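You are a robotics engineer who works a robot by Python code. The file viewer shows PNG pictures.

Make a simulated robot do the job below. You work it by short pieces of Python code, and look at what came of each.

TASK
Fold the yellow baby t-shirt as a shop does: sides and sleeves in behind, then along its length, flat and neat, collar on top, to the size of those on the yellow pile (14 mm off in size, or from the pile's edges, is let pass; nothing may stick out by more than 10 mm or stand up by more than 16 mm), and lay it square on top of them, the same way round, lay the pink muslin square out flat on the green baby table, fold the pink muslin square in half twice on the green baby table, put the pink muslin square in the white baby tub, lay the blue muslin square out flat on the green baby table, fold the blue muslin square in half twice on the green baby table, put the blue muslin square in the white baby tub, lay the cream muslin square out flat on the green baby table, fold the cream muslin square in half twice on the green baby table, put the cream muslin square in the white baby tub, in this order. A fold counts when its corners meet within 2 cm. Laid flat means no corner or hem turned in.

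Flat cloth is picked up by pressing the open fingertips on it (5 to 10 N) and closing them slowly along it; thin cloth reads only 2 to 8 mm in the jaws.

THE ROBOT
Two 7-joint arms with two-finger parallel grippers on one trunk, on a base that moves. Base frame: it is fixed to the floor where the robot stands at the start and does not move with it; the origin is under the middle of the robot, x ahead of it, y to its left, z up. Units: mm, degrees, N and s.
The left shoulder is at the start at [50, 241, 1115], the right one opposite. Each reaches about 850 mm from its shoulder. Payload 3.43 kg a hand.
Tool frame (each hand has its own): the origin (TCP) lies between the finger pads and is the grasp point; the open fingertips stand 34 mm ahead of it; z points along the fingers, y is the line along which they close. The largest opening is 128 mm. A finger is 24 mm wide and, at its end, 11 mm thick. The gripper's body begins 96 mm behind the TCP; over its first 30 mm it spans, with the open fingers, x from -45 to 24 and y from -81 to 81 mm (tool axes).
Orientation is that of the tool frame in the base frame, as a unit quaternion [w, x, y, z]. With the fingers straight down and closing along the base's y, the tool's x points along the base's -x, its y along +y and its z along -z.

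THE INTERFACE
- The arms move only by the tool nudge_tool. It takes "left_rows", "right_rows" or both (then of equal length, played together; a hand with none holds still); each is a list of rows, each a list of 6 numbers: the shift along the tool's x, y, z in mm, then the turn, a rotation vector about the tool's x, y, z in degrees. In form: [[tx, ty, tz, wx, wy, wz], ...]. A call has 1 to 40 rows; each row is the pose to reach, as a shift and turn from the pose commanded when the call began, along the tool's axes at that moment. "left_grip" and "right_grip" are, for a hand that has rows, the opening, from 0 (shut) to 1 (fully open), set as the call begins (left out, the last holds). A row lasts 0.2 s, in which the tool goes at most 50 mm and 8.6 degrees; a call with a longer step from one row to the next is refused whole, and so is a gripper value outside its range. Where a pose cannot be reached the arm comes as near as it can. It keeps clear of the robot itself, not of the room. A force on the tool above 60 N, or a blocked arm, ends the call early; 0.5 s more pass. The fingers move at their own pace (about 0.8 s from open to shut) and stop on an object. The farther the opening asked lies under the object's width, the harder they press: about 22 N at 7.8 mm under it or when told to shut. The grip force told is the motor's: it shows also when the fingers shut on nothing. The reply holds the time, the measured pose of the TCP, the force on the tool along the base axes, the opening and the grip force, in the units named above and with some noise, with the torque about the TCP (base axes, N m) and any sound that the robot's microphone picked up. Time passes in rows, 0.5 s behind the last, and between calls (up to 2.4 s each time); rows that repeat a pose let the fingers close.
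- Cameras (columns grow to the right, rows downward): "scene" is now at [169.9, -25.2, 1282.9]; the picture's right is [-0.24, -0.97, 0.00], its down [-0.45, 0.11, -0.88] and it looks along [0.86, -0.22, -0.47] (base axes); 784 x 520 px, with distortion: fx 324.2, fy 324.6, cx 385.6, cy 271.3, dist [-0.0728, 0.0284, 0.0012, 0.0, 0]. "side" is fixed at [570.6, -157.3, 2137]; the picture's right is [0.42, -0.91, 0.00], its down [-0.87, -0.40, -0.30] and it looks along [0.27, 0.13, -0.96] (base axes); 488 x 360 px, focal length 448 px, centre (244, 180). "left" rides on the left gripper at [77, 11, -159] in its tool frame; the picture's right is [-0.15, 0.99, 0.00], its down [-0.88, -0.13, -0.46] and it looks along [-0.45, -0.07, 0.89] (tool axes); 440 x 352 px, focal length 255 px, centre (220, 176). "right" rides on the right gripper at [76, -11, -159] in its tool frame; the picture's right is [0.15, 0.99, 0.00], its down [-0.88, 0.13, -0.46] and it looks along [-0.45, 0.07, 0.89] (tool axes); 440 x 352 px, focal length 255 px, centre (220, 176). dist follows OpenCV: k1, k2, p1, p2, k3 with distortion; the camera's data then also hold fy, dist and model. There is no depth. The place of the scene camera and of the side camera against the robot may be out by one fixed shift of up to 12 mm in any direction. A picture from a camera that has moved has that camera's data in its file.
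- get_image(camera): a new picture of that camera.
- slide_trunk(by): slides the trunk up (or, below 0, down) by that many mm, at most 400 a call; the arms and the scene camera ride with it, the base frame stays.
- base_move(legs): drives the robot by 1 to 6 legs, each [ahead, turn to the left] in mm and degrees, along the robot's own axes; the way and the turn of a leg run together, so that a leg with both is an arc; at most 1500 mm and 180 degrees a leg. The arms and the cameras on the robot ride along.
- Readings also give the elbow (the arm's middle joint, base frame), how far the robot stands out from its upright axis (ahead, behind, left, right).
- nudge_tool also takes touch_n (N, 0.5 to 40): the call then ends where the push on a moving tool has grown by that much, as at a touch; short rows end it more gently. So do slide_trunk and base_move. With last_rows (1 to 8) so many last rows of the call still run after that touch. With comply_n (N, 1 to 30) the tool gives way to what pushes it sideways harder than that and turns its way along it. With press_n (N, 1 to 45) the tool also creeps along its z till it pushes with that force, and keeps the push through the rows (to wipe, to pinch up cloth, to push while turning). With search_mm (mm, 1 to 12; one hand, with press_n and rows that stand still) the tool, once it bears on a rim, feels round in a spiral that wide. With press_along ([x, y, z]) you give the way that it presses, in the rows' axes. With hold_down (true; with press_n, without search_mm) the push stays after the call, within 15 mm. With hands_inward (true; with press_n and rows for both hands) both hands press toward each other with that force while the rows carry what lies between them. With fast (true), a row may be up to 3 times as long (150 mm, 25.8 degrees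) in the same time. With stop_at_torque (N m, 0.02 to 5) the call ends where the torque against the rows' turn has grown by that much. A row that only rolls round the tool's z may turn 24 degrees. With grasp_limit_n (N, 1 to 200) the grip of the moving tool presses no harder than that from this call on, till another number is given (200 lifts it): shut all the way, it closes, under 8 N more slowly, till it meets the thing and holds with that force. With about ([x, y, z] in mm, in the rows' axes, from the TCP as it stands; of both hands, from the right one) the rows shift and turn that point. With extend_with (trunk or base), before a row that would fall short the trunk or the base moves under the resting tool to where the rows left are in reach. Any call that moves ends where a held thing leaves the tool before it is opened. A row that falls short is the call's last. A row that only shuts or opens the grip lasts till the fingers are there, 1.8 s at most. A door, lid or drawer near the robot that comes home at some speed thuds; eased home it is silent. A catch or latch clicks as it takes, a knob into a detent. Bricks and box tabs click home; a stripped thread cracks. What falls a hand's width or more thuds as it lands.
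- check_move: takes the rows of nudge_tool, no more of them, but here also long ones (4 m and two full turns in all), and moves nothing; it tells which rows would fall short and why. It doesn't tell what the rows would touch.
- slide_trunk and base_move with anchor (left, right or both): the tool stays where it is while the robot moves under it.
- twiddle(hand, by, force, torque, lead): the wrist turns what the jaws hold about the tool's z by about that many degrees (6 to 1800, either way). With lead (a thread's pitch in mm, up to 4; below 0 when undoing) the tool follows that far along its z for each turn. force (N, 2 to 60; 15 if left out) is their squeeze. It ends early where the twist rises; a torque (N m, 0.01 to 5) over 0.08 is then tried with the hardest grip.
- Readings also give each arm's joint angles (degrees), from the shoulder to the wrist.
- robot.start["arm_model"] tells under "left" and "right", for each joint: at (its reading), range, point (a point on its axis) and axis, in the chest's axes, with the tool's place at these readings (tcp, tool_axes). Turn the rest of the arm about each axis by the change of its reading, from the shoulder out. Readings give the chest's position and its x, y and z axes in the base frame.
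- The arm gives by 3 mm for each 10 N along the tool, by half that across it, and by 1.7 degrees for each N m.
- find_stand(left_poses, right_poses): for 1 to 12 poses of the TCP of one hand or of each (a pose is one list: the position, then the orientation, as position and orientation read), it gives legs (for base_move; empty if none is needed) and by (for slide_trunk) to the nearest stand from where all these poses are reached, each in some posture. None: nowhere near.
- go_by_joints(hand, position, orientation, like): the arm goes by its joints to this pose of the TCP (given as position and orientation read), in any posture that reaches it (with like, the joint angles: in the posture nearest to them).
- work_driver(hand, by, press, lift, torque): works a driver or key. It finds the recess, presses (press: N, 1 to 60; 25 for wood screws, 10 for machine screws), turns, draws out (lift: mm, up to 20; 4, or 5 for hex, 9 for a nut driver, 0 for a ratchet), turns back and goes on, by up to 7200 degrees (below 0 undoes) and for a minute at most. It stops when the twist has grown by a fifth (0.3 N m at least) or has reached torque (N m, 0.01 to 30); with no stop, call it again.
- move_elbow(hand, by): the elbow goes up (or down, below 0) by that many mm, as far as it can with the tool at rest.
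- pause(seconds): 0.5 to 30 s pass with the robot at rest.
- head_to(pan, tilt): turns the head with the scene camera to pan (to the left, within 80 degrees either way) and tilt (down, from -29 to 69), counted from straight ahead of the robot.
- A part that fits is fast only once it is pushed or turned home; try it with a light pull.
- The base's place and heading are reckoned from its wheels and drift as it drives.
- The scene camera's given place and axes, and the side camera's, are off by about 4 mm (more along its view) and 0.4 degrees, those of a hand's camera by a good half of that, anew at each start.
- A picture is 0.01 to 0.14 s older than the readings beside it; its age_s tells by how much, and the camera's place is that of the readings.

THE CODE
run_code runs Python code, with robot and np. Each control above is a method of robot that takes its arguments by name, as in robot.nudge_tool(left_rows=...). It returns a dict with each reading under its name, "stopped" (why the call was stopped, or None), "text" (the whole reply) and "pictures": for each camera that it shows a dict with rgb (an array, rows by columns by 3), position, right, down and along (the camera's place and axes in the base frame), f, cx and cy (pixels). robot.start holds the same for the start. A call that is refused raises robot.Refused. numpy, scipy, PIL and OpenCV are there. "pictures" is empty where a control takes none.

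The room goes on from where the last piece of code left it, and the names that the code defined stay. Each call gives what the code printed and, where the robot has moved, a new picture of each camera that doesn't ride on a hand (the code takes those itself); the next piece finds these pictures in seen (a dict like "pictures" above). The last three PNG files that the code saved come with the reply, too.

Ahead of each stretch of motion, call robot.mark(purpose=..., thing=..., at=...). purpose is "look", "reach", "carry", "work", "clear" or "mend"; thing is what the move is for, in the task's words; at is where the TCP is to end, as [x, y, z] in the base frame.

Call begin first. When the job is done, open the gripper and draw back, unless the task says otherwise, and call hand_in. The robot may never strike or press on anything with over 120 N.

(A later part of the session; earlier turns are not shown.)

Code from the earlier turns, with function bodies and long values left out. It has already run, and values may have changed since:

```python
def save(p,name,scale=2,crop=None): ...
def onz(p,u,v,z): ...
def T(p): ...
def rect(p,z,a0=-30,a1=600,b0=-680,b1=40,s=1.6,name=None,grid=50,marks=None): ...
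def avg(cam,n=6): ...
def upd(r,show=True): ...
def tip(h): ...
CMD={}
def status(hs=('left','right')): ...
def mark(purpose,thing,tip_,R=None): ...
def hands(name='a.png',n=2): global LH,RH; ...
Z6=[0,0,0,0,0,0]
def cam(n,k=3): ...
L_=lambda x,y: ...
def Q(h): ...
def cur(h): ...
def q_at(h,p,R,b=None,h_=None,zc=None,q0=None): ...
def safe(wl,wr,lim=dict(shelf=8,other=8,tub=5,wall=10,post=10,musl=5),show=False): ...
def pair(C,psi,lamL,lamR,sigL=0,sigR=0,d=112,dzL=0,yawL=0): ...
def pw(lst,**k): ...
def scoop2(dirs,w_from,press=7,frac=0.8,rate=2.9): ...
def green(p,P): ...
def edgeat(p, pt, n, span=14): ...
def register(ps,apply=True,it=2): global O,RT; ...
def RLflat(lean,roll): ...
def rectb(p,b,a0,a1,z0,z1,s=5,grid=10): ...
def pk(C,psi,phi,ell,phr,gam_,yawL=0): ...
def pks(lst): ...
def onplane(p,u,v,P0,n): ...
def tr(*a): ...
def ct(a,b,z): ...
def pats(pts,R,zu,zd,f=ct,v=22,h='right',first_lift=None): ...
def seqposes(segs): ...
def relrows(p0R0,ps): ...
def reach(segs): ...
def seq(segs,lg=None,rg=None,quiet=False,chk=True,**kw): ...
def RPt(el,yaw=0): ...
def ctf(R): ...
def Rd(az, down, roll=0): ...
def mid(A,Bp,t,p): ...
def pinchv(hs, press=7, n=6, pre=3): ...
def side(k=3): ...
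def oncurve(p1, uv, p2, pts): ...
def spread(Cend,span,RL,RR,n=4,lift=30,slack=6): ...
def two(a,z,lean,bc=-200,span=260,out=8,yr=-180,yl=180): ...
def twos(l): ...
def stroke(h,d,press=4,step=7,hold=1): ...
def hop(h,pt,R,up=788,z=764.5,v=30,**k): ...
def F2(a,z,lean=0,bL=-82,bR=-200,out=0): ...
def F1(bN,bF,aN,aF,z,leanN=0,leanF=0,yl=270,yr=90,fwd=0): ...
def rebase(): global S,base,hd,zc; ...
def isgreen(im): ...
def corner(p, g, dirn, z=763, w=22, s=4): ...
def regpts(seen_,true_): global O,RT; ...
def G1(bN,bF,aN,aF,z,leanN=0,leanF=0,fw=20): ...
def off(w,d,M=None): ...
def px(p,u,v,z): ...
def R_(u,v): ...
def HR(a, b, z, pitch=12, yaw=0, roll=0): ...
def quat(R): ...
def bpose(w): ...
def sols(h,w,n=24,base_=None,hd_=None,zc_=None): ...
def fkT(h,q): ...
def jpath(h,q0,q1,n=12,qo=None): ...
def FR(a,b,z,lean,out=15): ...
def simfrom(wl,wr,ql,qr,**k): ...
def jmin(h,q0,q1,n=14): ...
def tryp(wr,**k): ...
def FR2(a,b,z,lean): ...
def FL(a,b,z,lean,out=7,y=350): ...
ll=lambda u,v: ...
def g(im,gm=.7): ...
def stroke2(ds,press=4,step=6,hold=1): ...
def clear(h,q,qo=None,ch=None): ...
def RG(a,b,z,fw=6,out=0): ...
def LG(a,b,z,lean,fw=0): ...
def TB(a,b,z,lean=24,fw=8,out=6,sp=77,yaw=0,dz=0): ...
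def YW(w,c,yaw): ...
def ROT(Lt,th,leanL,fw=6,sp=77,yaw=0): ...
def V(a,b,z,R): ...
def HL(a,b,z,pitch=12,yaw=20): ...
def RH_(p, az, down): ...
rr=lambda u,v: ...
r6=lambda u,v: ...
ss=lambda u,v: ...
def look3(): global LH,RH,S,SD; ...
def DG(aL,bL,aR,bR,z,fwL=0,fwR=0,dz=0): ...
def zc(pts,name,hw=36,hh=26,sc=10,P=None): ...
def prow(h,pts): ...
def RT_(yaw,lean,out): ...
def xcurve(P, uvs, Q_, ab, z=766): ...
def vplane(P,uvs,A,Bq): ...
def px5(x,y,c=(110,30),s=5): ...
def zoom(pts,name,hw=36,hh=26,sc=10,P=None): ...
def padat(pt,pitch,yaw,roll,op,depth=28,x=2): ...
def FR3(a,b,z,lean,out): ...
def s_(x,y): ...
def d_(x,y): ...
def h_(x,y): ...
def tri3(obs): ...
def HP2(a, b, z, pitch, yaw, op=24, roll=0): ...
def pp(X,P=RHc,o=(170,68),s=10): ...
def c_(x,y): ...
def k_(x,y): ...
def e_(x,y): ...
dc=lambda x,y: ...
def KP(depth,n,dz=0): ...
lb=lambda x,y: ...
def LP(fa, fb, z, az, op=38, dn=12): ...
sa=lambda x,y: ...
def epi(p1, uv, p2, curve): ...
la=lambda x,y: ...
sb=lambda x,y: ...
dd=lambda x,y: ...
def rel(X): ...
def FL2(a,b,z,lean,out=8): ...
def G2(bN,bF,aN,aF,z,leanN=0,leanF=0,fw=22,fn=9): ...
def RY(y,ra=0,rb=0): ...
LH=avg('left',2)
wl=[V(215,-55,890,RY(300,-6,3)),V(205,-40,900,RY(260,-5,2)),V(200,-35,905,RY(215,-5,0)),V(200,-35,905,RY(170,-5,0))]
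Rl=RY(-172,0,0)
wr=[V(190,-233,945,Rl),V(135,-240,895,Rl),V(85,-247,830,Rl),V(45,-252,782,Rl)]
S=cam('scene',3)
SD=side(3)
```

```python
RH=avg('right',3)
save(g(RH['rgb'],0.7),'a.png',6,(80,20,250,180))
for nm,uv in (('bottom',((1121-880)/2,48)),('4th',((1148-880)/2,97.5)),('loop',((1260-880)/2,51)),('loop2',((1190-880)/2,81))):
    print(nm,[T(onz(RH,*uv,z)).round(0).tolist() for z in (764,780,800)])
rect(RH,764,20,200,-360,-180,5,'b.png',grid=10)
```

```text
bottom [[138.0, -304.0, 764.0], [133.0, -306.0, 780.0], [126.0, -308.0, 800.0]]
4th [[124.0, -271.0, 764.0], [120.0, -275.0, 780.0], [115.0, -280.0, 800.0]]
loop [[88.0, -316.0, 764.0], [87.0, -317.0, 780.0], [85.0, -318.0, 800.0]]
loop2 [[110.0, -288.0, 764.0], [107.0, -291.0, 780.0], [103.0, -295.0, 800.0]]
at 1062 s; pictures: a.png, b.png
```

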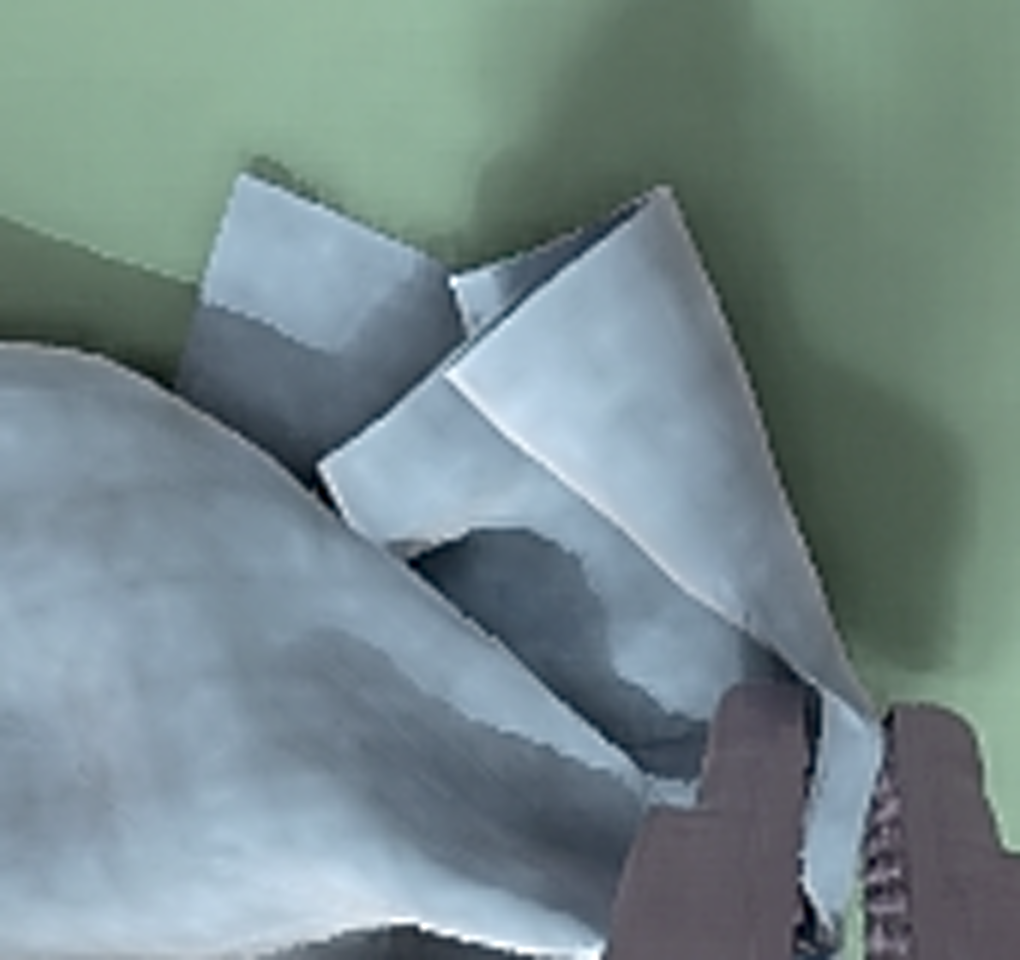

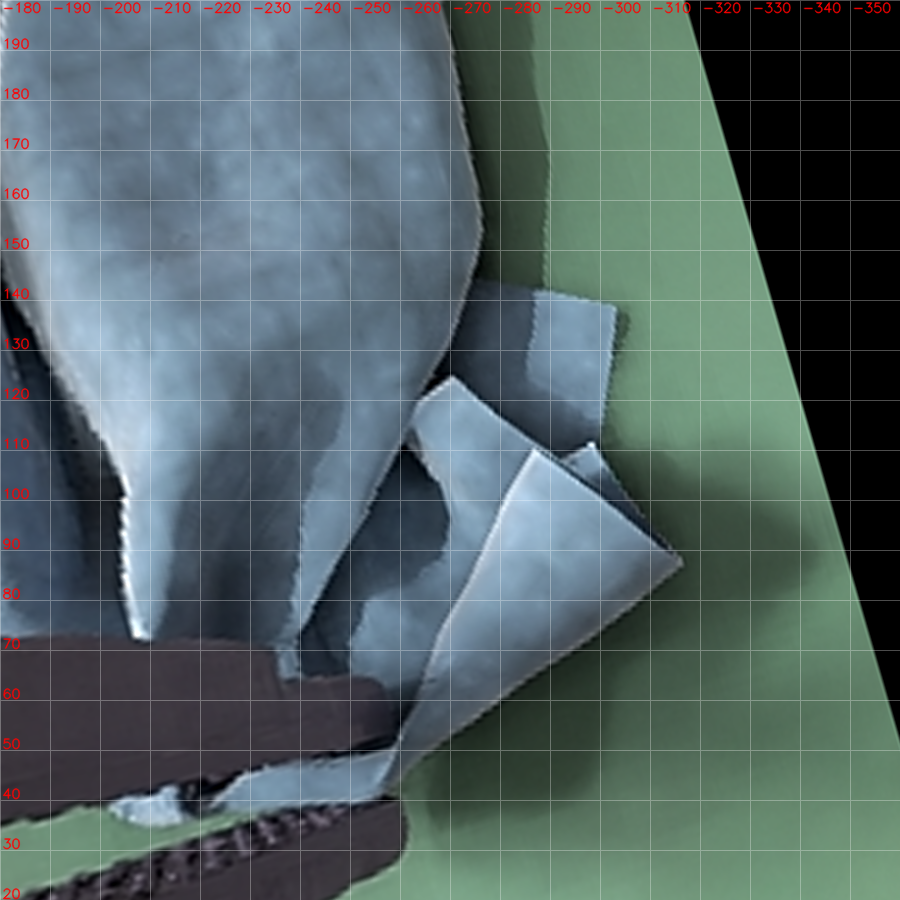

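```python
wr=[V(42,-252,790,Rl),V(55,-258,835,RY(-160)),V(100,-285,850,RY(-120)),V(120,-292,845,RY(-95))]
safe(None,wr)
mark('mend','blue muslin square',wr[-1][0],wr[-1][1])
seq([dict(right=[cur('right')],hold=1),dict(right=wr,v=20,w=7)],rg=32)
hands('a.png'); S=cam('scene',3); SD=side(3)
save(g(S['rgb'],0.8),'c.png',5,(360,320,560,500))
rect(RH,766,20,280,-380,-120,3.6,'b.png',grid=20)
```

```text
{'shelf': 72.0, 'musl': 161.0, 'tub': 81.0, 'table': 20.0, 'wall': 273.0, 'post': 248.0, 'pile': 238.0, 'other': 135.0}
t 1066.4 rows 19
right tip [ 120.1 -292.1  845.8] z [-0.0, -0.01, -1.0] w 32.2 gf 0.0 F [-0.7 -0.4 -0.3] q [94.0, 38.0, -114.0, 120.0, 83.0, -71.0, -87.0] el [  91. -571. 1219.]
at 1066 s; pictures: scene, side, a.png, c.png, b.png
```

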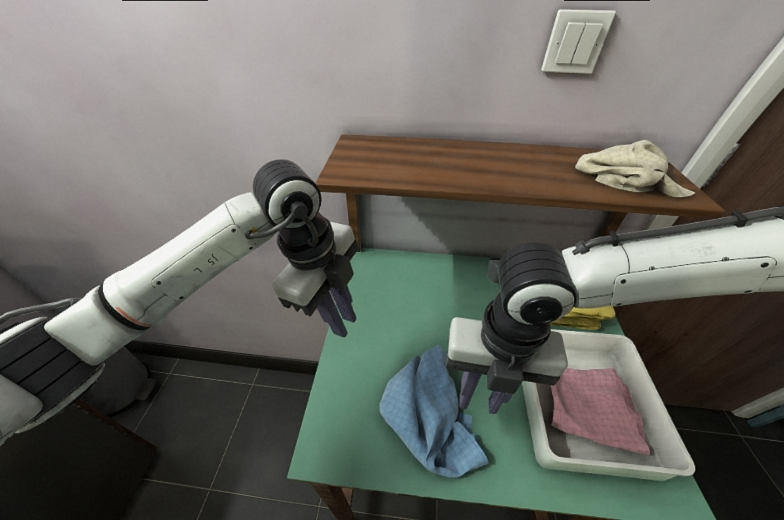

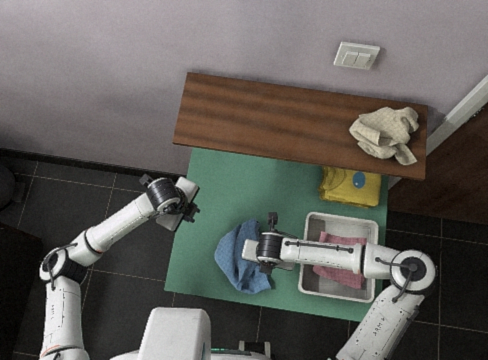

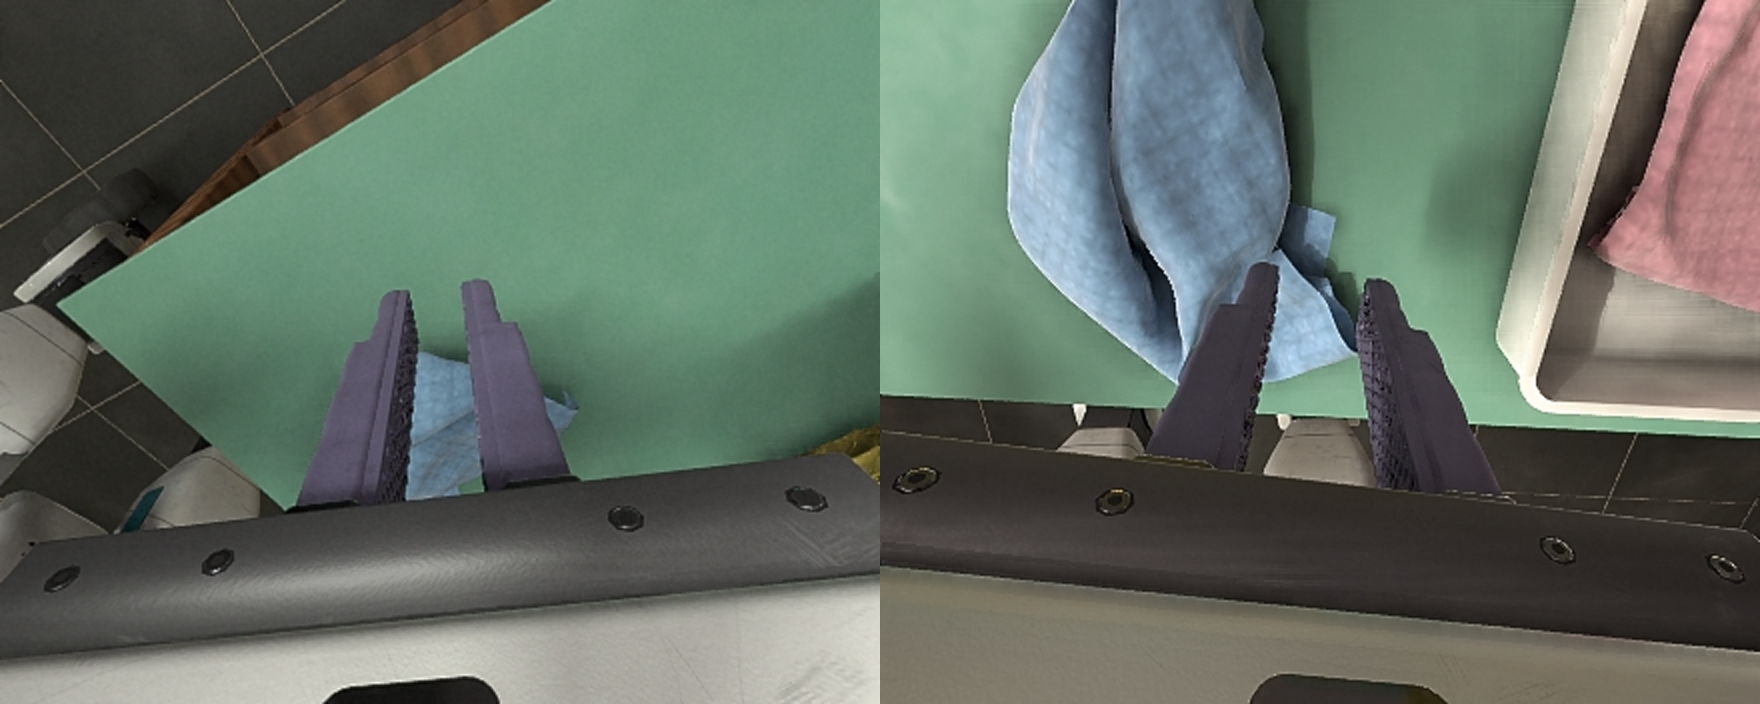

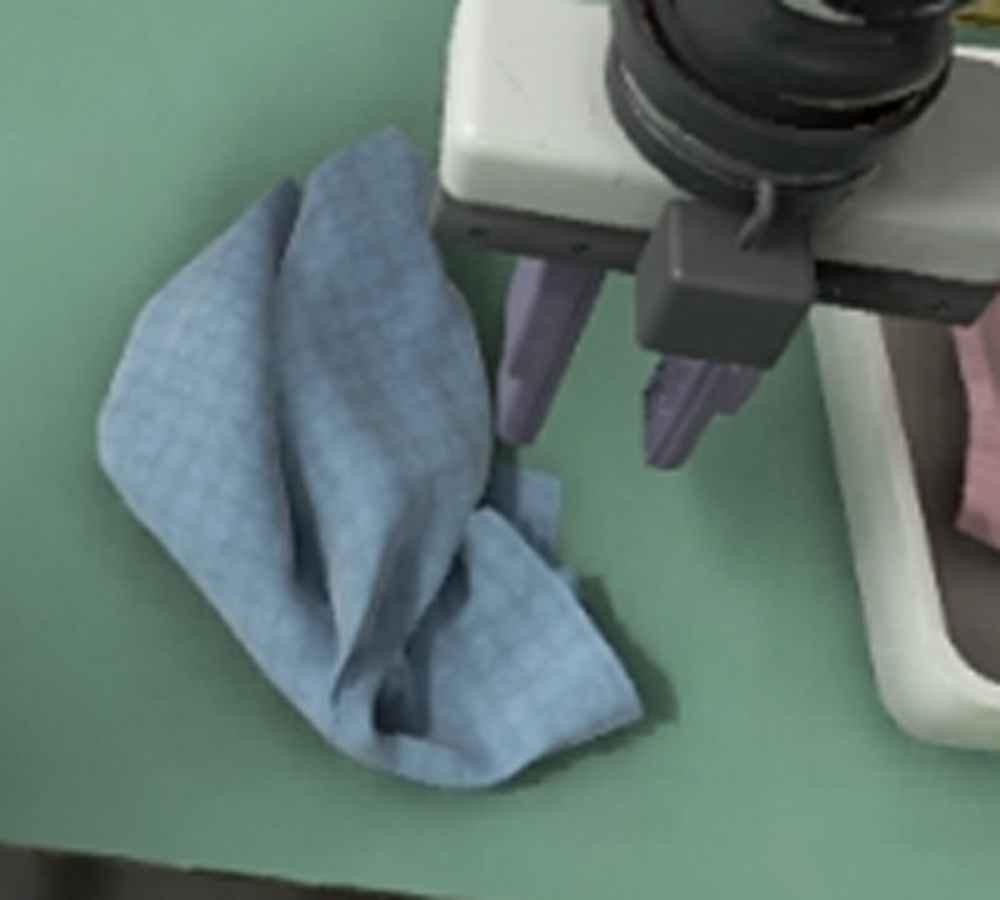

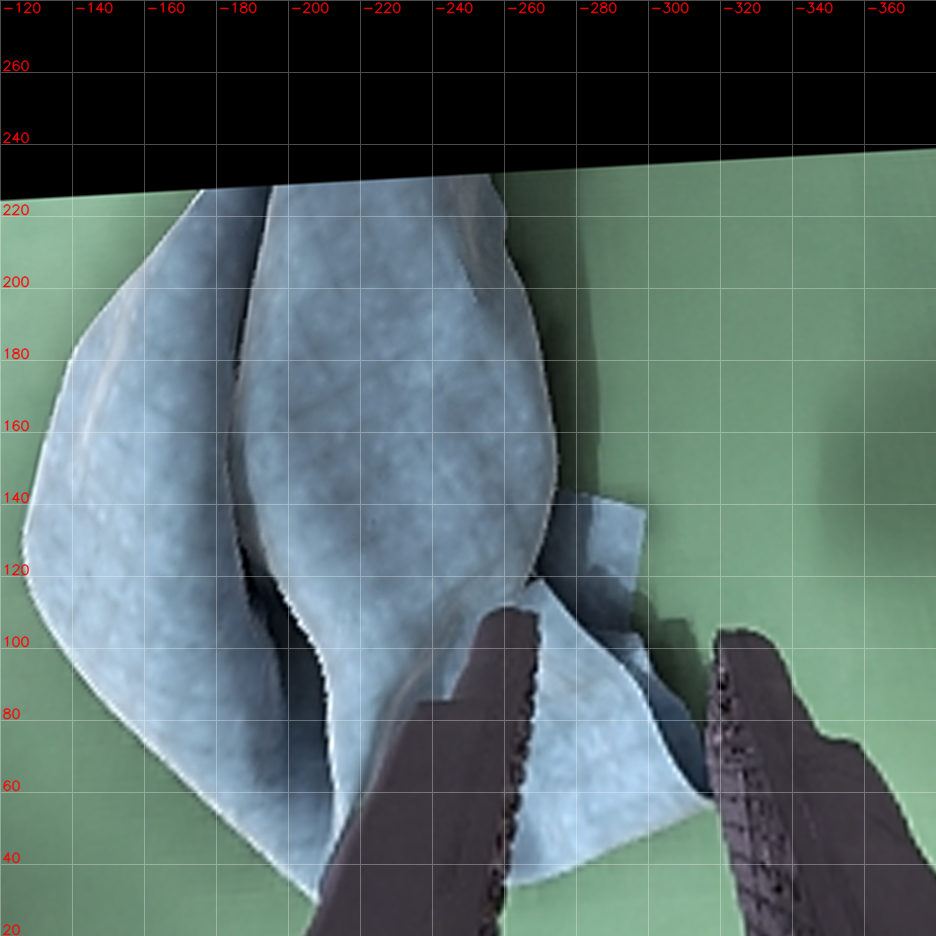

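```python
wl=[V(195,-100,885,RY(290,-7,2)),V(165,-150,880,RY(235,-6,0)),V(130,-210,865,RY(180,-5,0)),V(104,-272,815,RY(133,-4,0))]
wr=[V(135,-340,865,RY(-93,3)),V(155,-400,885,RY(-92,6)),V(170,-450,895,RY(-92,8)),V(175,-470,900,RY(-92,8))]
safe(wl,wr,show=True); print(reach([dict(left=wl,right=wr,v=25,w=8.3)]))
```

```text
0 0.0 e 0.0 0.0 [ 79  28 -86  94 -99  80 129] [  83   41 -101  120   78  -80  -88] [72, 160, 81, 84, 273, 248, 238, 140]
0 1.0 e 0.0 0.0 [ 89  24 -98  96 -91  74  86] [  81   54  -94  122   80  -80 -102] [56, 147, 48, 102, 261, 238, 206, 130]
1 1.0 e 0.0 0.0 [  89   16 -100   96  -90   75   38] [  79   66  -87  120   85  -80 -118] [85, 127, 57, 116, 290, 292, 179, 142]
2 1.0 e 0.0 0.0 [  87    6 -100   95  -93   75   -7] [  75   73  -81  116   89  -81 -130] [78, 112, 74, 102, 282, 354, 168, 109]
3 1.0 e 0.0 0.0 [  78   -6 -100   86 -101   76  -50] [  75   75  -80  114   90  -82 -134] [73, 107, 86, 51, 277, 401, 165, 104]
{'shelf': 56.0, 'musl': 107.0, 'tub': 45.0, 'table': 51.0, 'wall': 261.0, 'post': 237.0, 'pile': 165.0, 'other': 90.0}
(27, 'left hand would fall short: row 23, 24, 25, 26, 27 (row 23: joint 6, 7 at its end (1 is at the shoulder); short by 5.0 mm and 135.0 degrees; the last pose is in reach with the trunk moved by -350.0 mm; with extend_with the robot looks for a place from which the rows are in reach)')
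at 1066 s; pictures: scene, side
```

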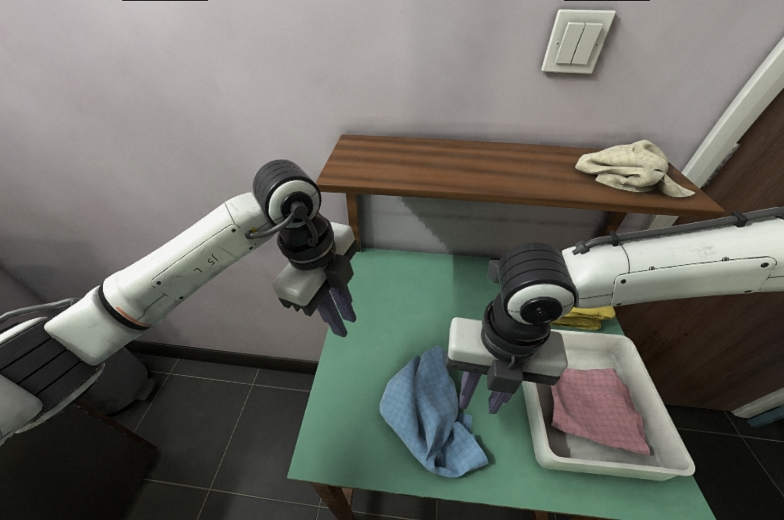

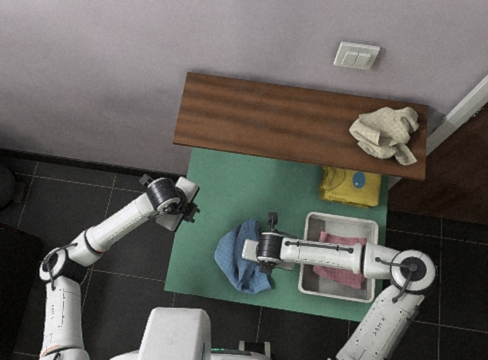

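```python
mark('mend','blue muslin square',wl[-1][0],wl[-1][1])
seq([dict(left=wl[:2],right=wr[:2],v=25,w=8.3,ease=False)],lg=28,quiet=True)
seq([dict(left=wl[2:],right=wr[2:],v=25,w=8.3)])
hands('a.png'); S=cam('scene',3)
rect(LH,775,40,180,-340,-200,6.5,'b.png',grid=10)
```

```text
t 1072.7 rows 15
left tip [ 103.6 -272.2  815.8] z [-0.0, -0.07, -1.0] w 27.8 gf 0.0 F [ 0.7 -0.3  1.8] q [69.0, -5.0, -91.0, 86.0, -111.0, 85.0, -52.0] el [  59.   44. 1097.]
right tip [ 174.6 -470.2  899.5] z [-0.0, 0.14, -0.99] w 32.2 gf 0.0 F [ 0.1  0.3 -1.2] q [102.0, 74.0, -112.0, 113.0, 95.0, -74.0, -135.0] el [ -48. -702. 1222.]
at 1073 s; pictures: scene, side, a.png, b.png
```

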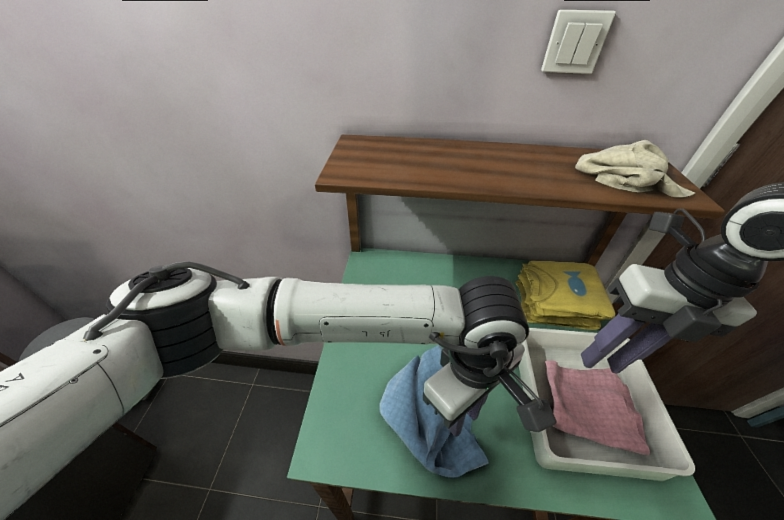

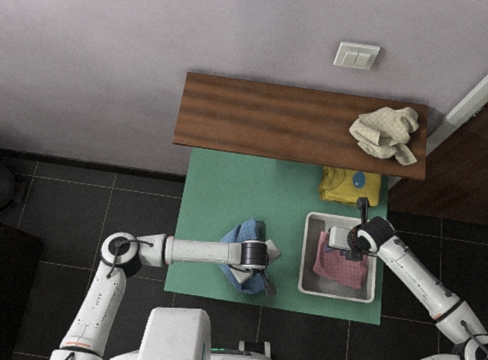

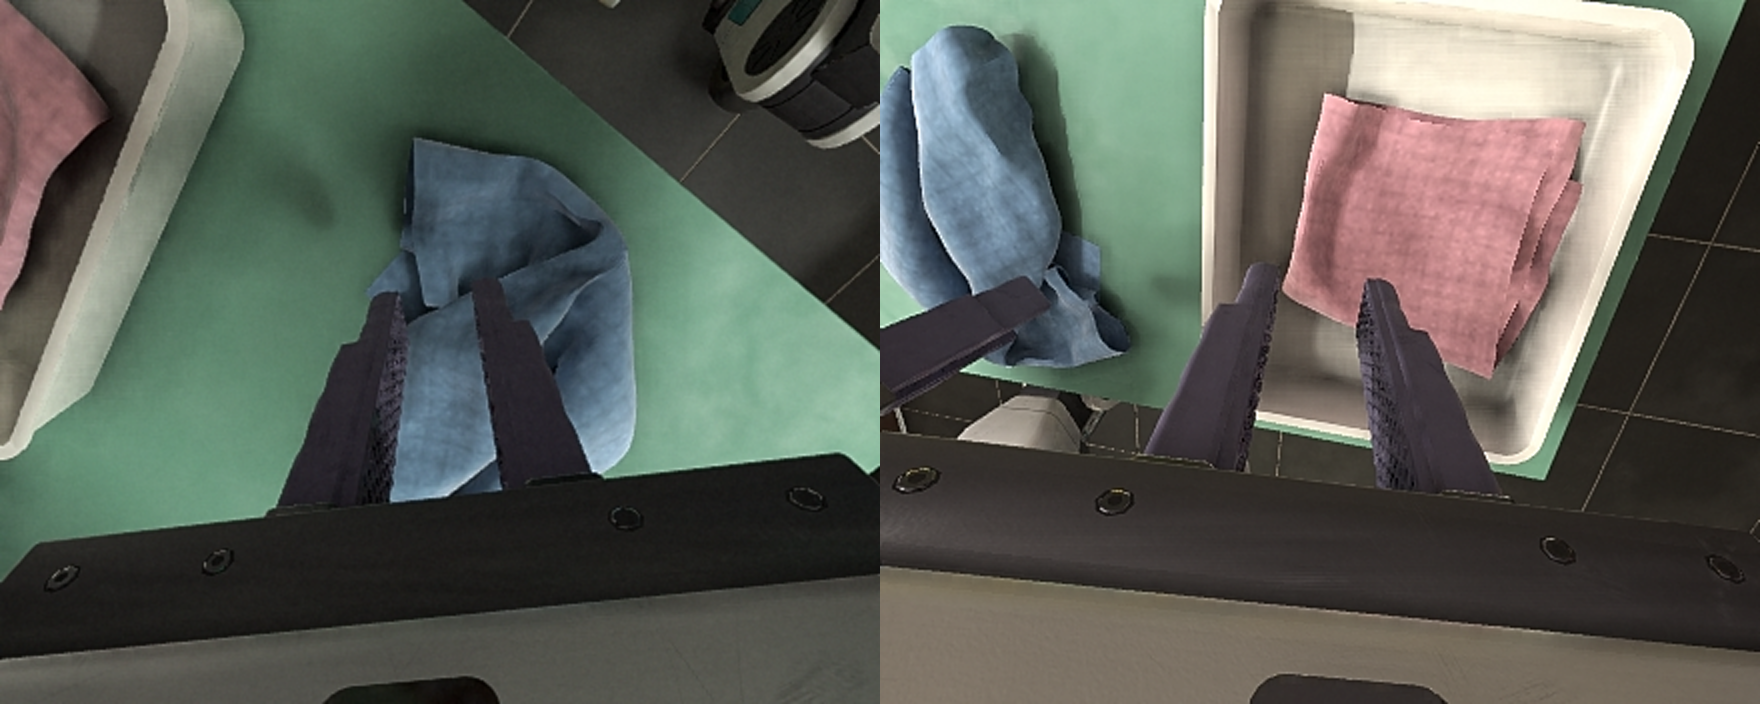

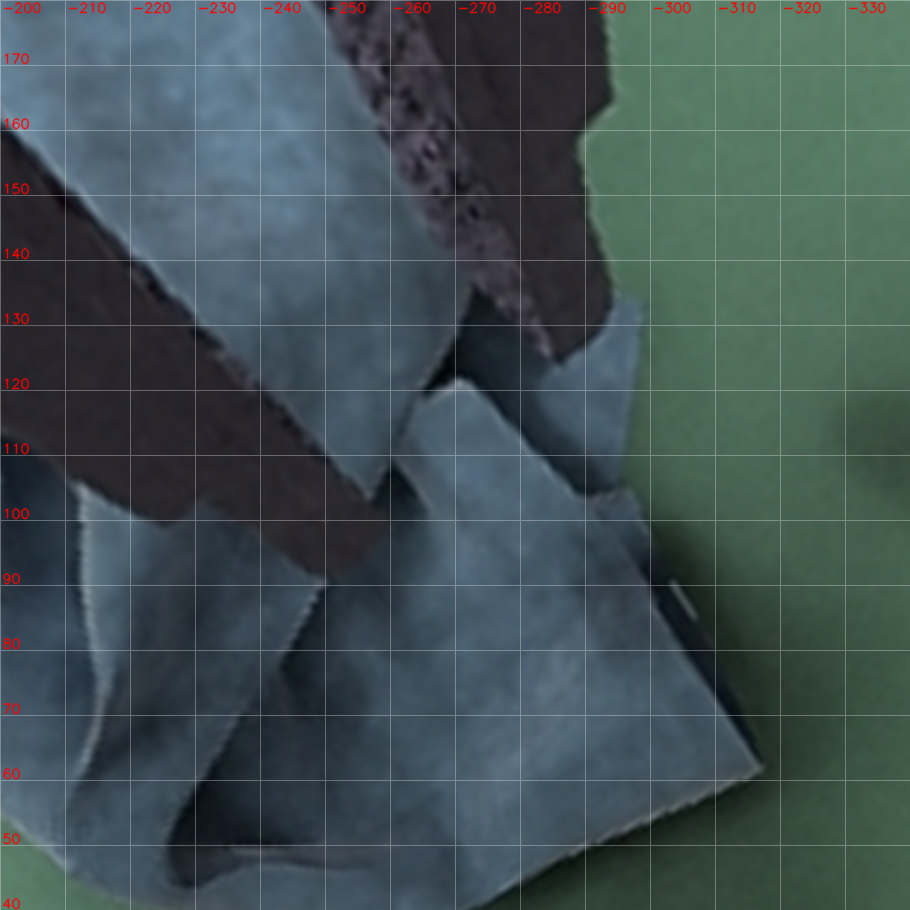

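```python
LH=avg('left',5); RH=avg('right',5)
save(g(LH['rgb'],0.55),'a.png',9,(170,80,280,180))
save(g(RH['rgb'],0.7),'b.png',11,(50,105,140,190))
```

```text
at 1073 s; pictures: a.png, b.png
```

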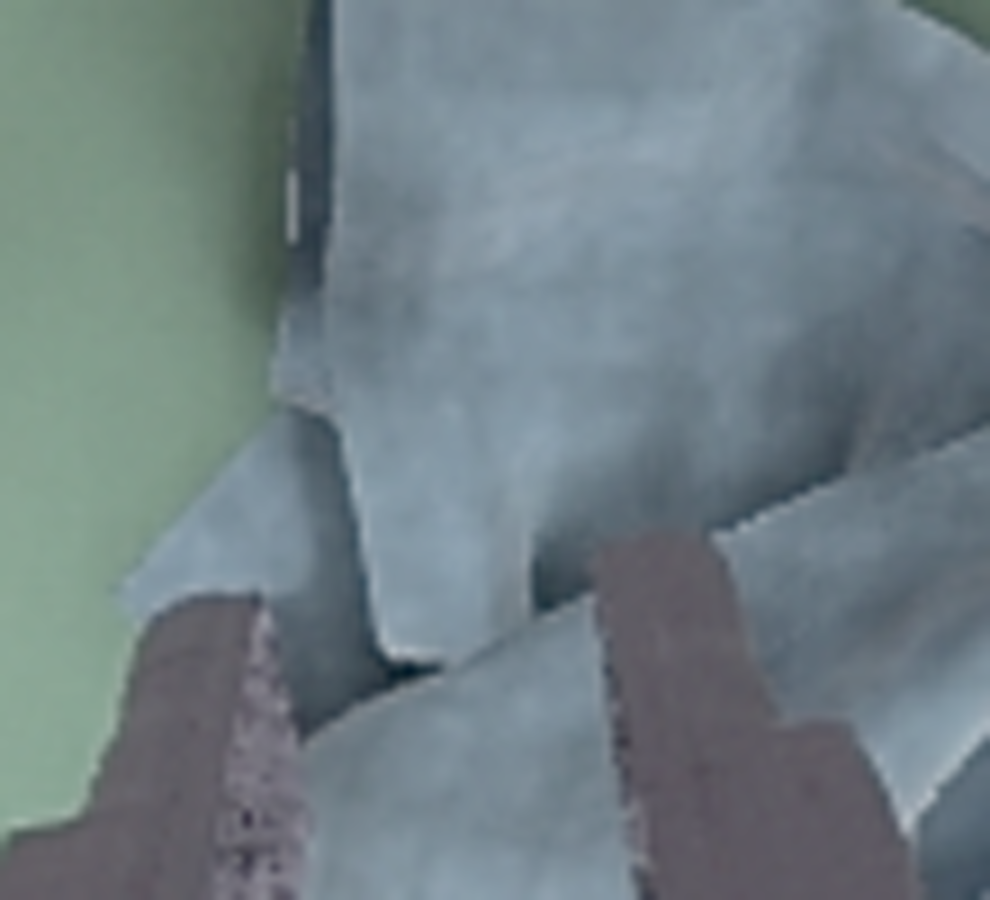

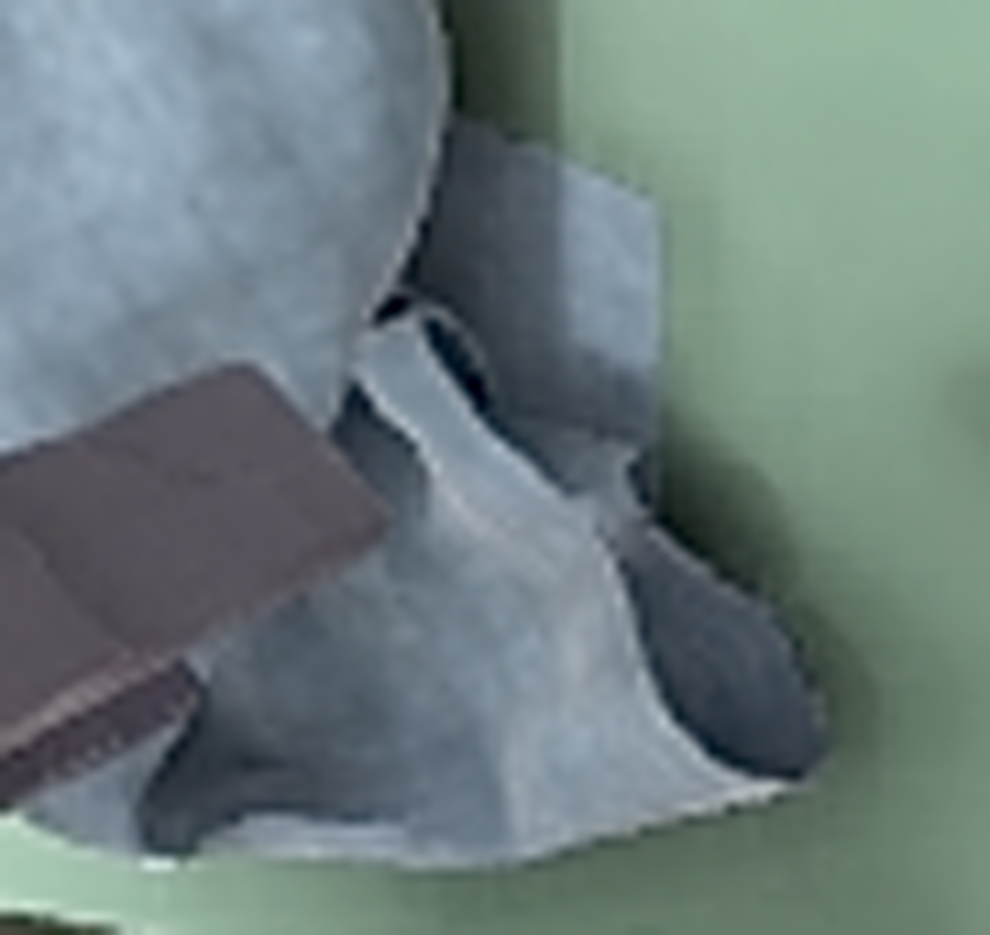

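```python
print('tip',tri3([(LH,(212.8,152.2)),(RH,(87.7,133.2))]))
print('apex',tri3([(LH,(207.5,69.5)),(RH,(123.6,175.9))]))
print('hump',tri3([(LH,(200.5,123.5)),(RH,(107,147))]))
print('corner',tri3([(LH,(183,146)),(RH,(110,123.5))]))
poly=[(87.7,133.2),(94.5,143.2),(103.6,151.4),(107.3,160.5),(110.9,170.5),(118,175.5)]
for uv in ((209.5,137),(206.5,122),(206.8,105),(207,90),(207.3,78)): print(uv,epi(LH,uv,RH,poly))
for uv in ((86,131.3),(91,133),(94.5,139)): print([T(onz(RH,*uv,z)).round(0).tolist() for z in (766,775)])
```

```text
tip (array([ 121.5, -270.7,  776.7]), [1.2, 1.2])
apex (array([  61.7, -316.8,  773.9]), [0.0, 0.0])
hump (array([ 104.8, -296.1,  775.2]), [0.7, 0.7])
corner (array([ 137. , -298.2,  765.7]), [0.6, 0.6])
(209.5, 137) (array([ 108.5, -283.1,  781. ]), 0.1)
(206.5, 122) (array([  98.9, -292.8,  779.9]), 0.1)
(206.8, 105) (array([  85. , -300.9,  784.9]), 0.1)
(207, 90) (array([  74. , -307.6,  787.7]), 0.0)
(207.3, 78) (array([  66.6, -312.7,  783.2]), 0.1)
[[120.0, -260.0, 766.0], [124.0, -266.0, 775.0]]
[[119.0, -267.0, 766.0], [122.0, -273.0, 775.0]]
[[110.0, -272.0, 766.0], [114.0, -278.0, 775.0]]
at 1073 s; pictures: none, as the robot has not moved
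```

```python
RL1=RY(126,-3,0)
seq([dict(left=[V(92,-286,795,RL1),V(89,-288,766,RL1)],v=14)],lg=30,quiet=True)
pr=upd(robot.nudge_tool(left_rows=[Z6]*3,press_n=6)); CMD['left']=None; status(['left'])
hands('a.png')
save(g(RH['rgb'],0.7),'b.png',10,(50,105,150,200))
```

```text
left tip [  89.7 -288.3  764.9] z [-0.0, -0.05, -1.0] w 29.8 gf 0.0 F [-0.3  0.2  2.7] q [65.0, -9.0, -97.0, 80.0, -114.0, 80.0, -59.0] el [  49.   20. 1077.]
at 1076 s; pictures: scene, side, a.png, b.png
```

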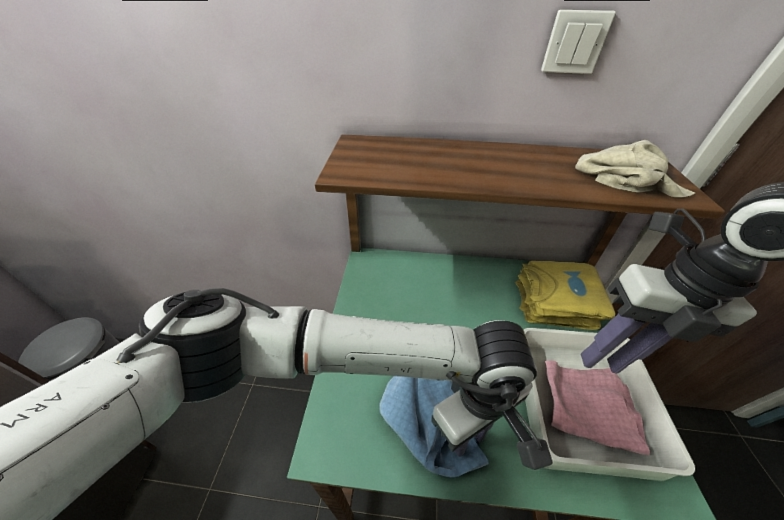

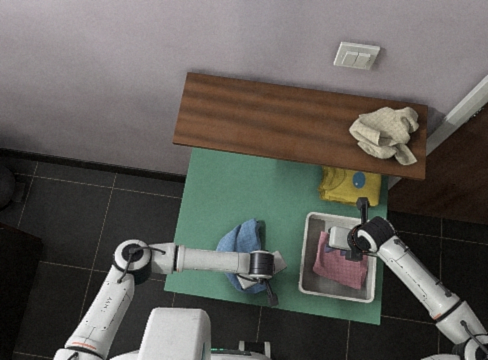

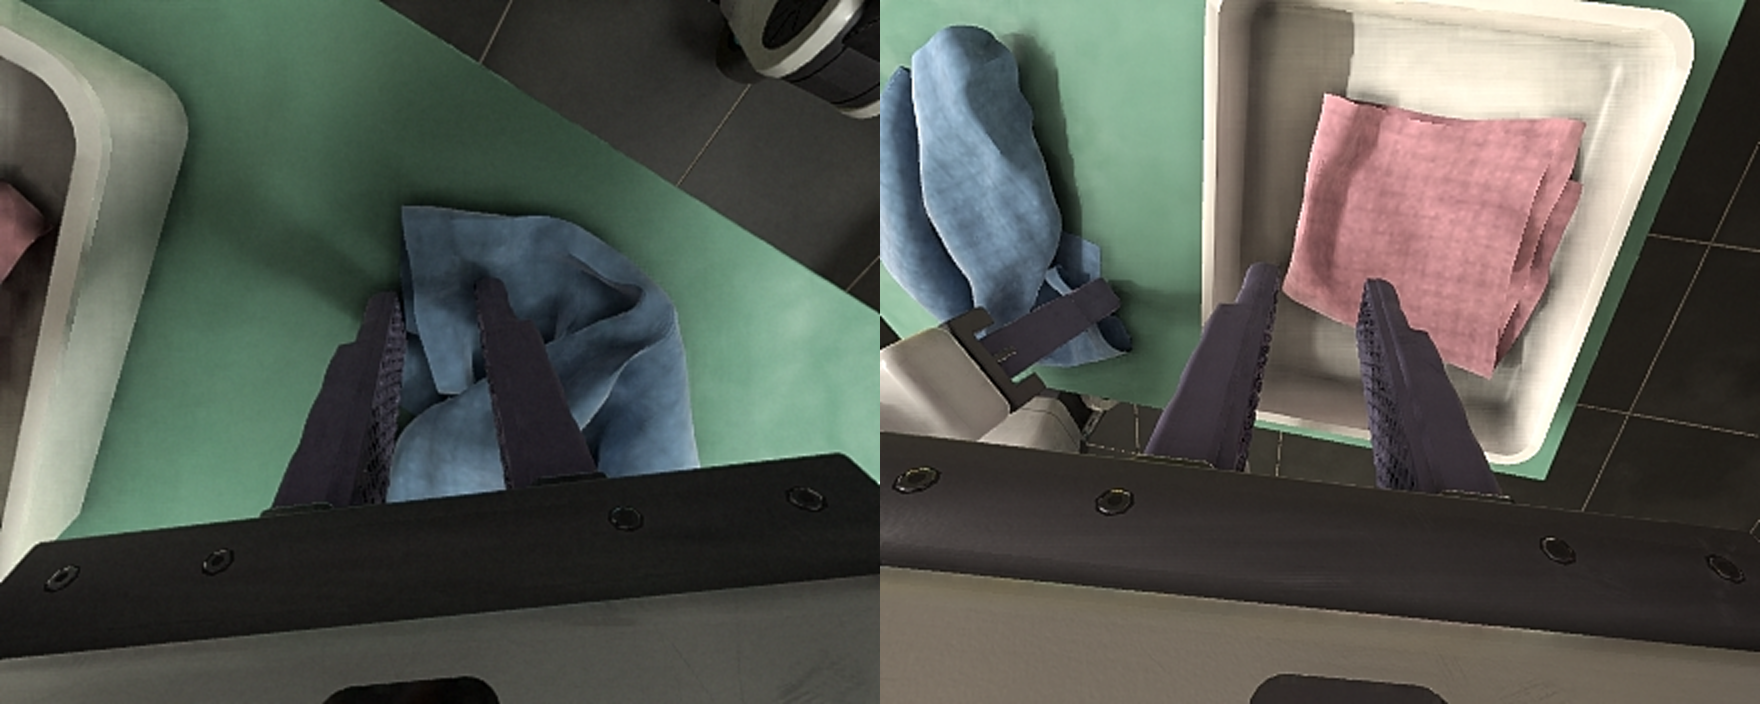

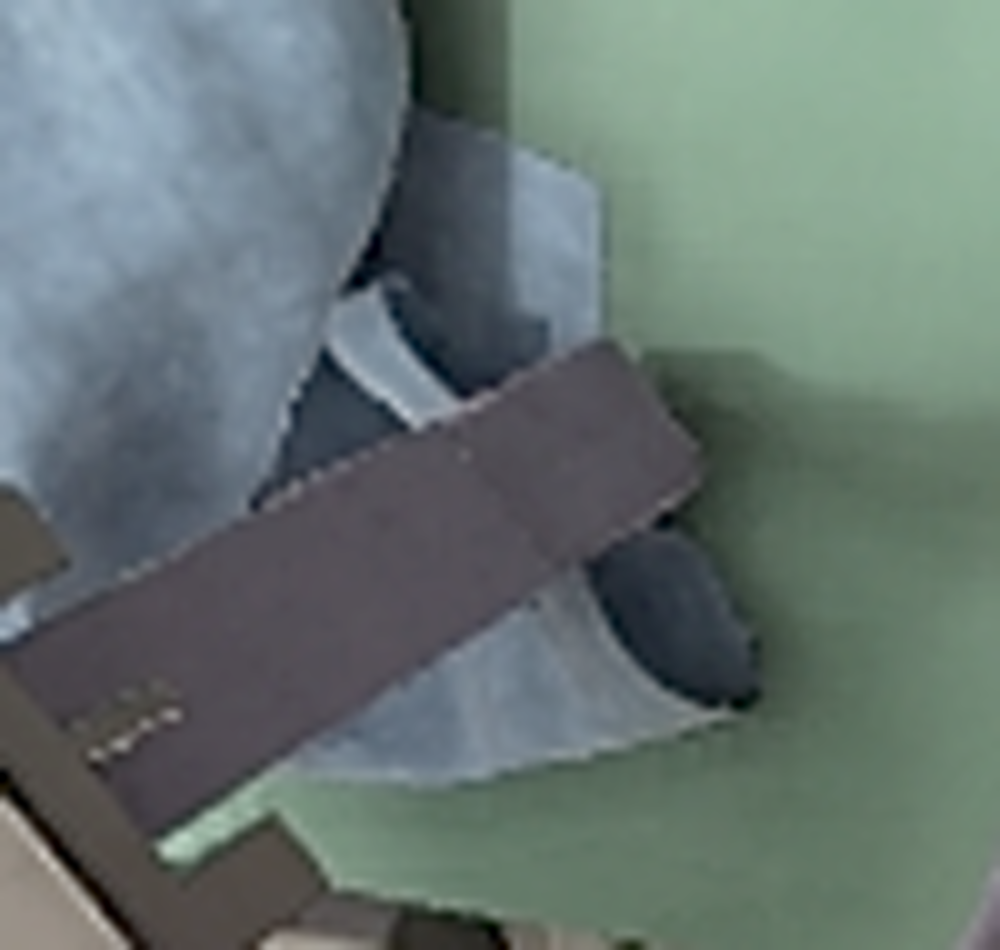

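```python
scoop2({'left':(0.588,-0.809,0)},30,press=6,frac=1.0)
p=tip('left')
seq([dict(left=[V(p[0]-3,p[1]+3,785,RL1),V(p[0]-20,p[1]+15,815,RL1)],v=12)])
hands('a.png')
save(g(RH['rgb'],0.7),'b.png',7,(0,70,160,215))
```

```text
took 2.8
left tip [  97.3 -300.5  763.1] z [0.0, -0.05, -1.0] w 2.8 gf 4.6 F [-1.5  1.8  7.1] q [65.0, -12.0, -97.0, 75.0, -113.0, 80.0, -60.0] el [  47.    6. 1079.]
t 1080.6 rows 8
left tip [  77.6 -285.7  815.5] z [-0.0, -0.06, -1.0] w 2.8 gf 5.1 F [-0.2  0.4  1.3] q [69.0, -7.0, -93.0, 88.0, -110.0, 85.0, -54.0] el [  59.   29. 1099.]
at 1081 s; pictures: scene, side, a.png, b.png
```

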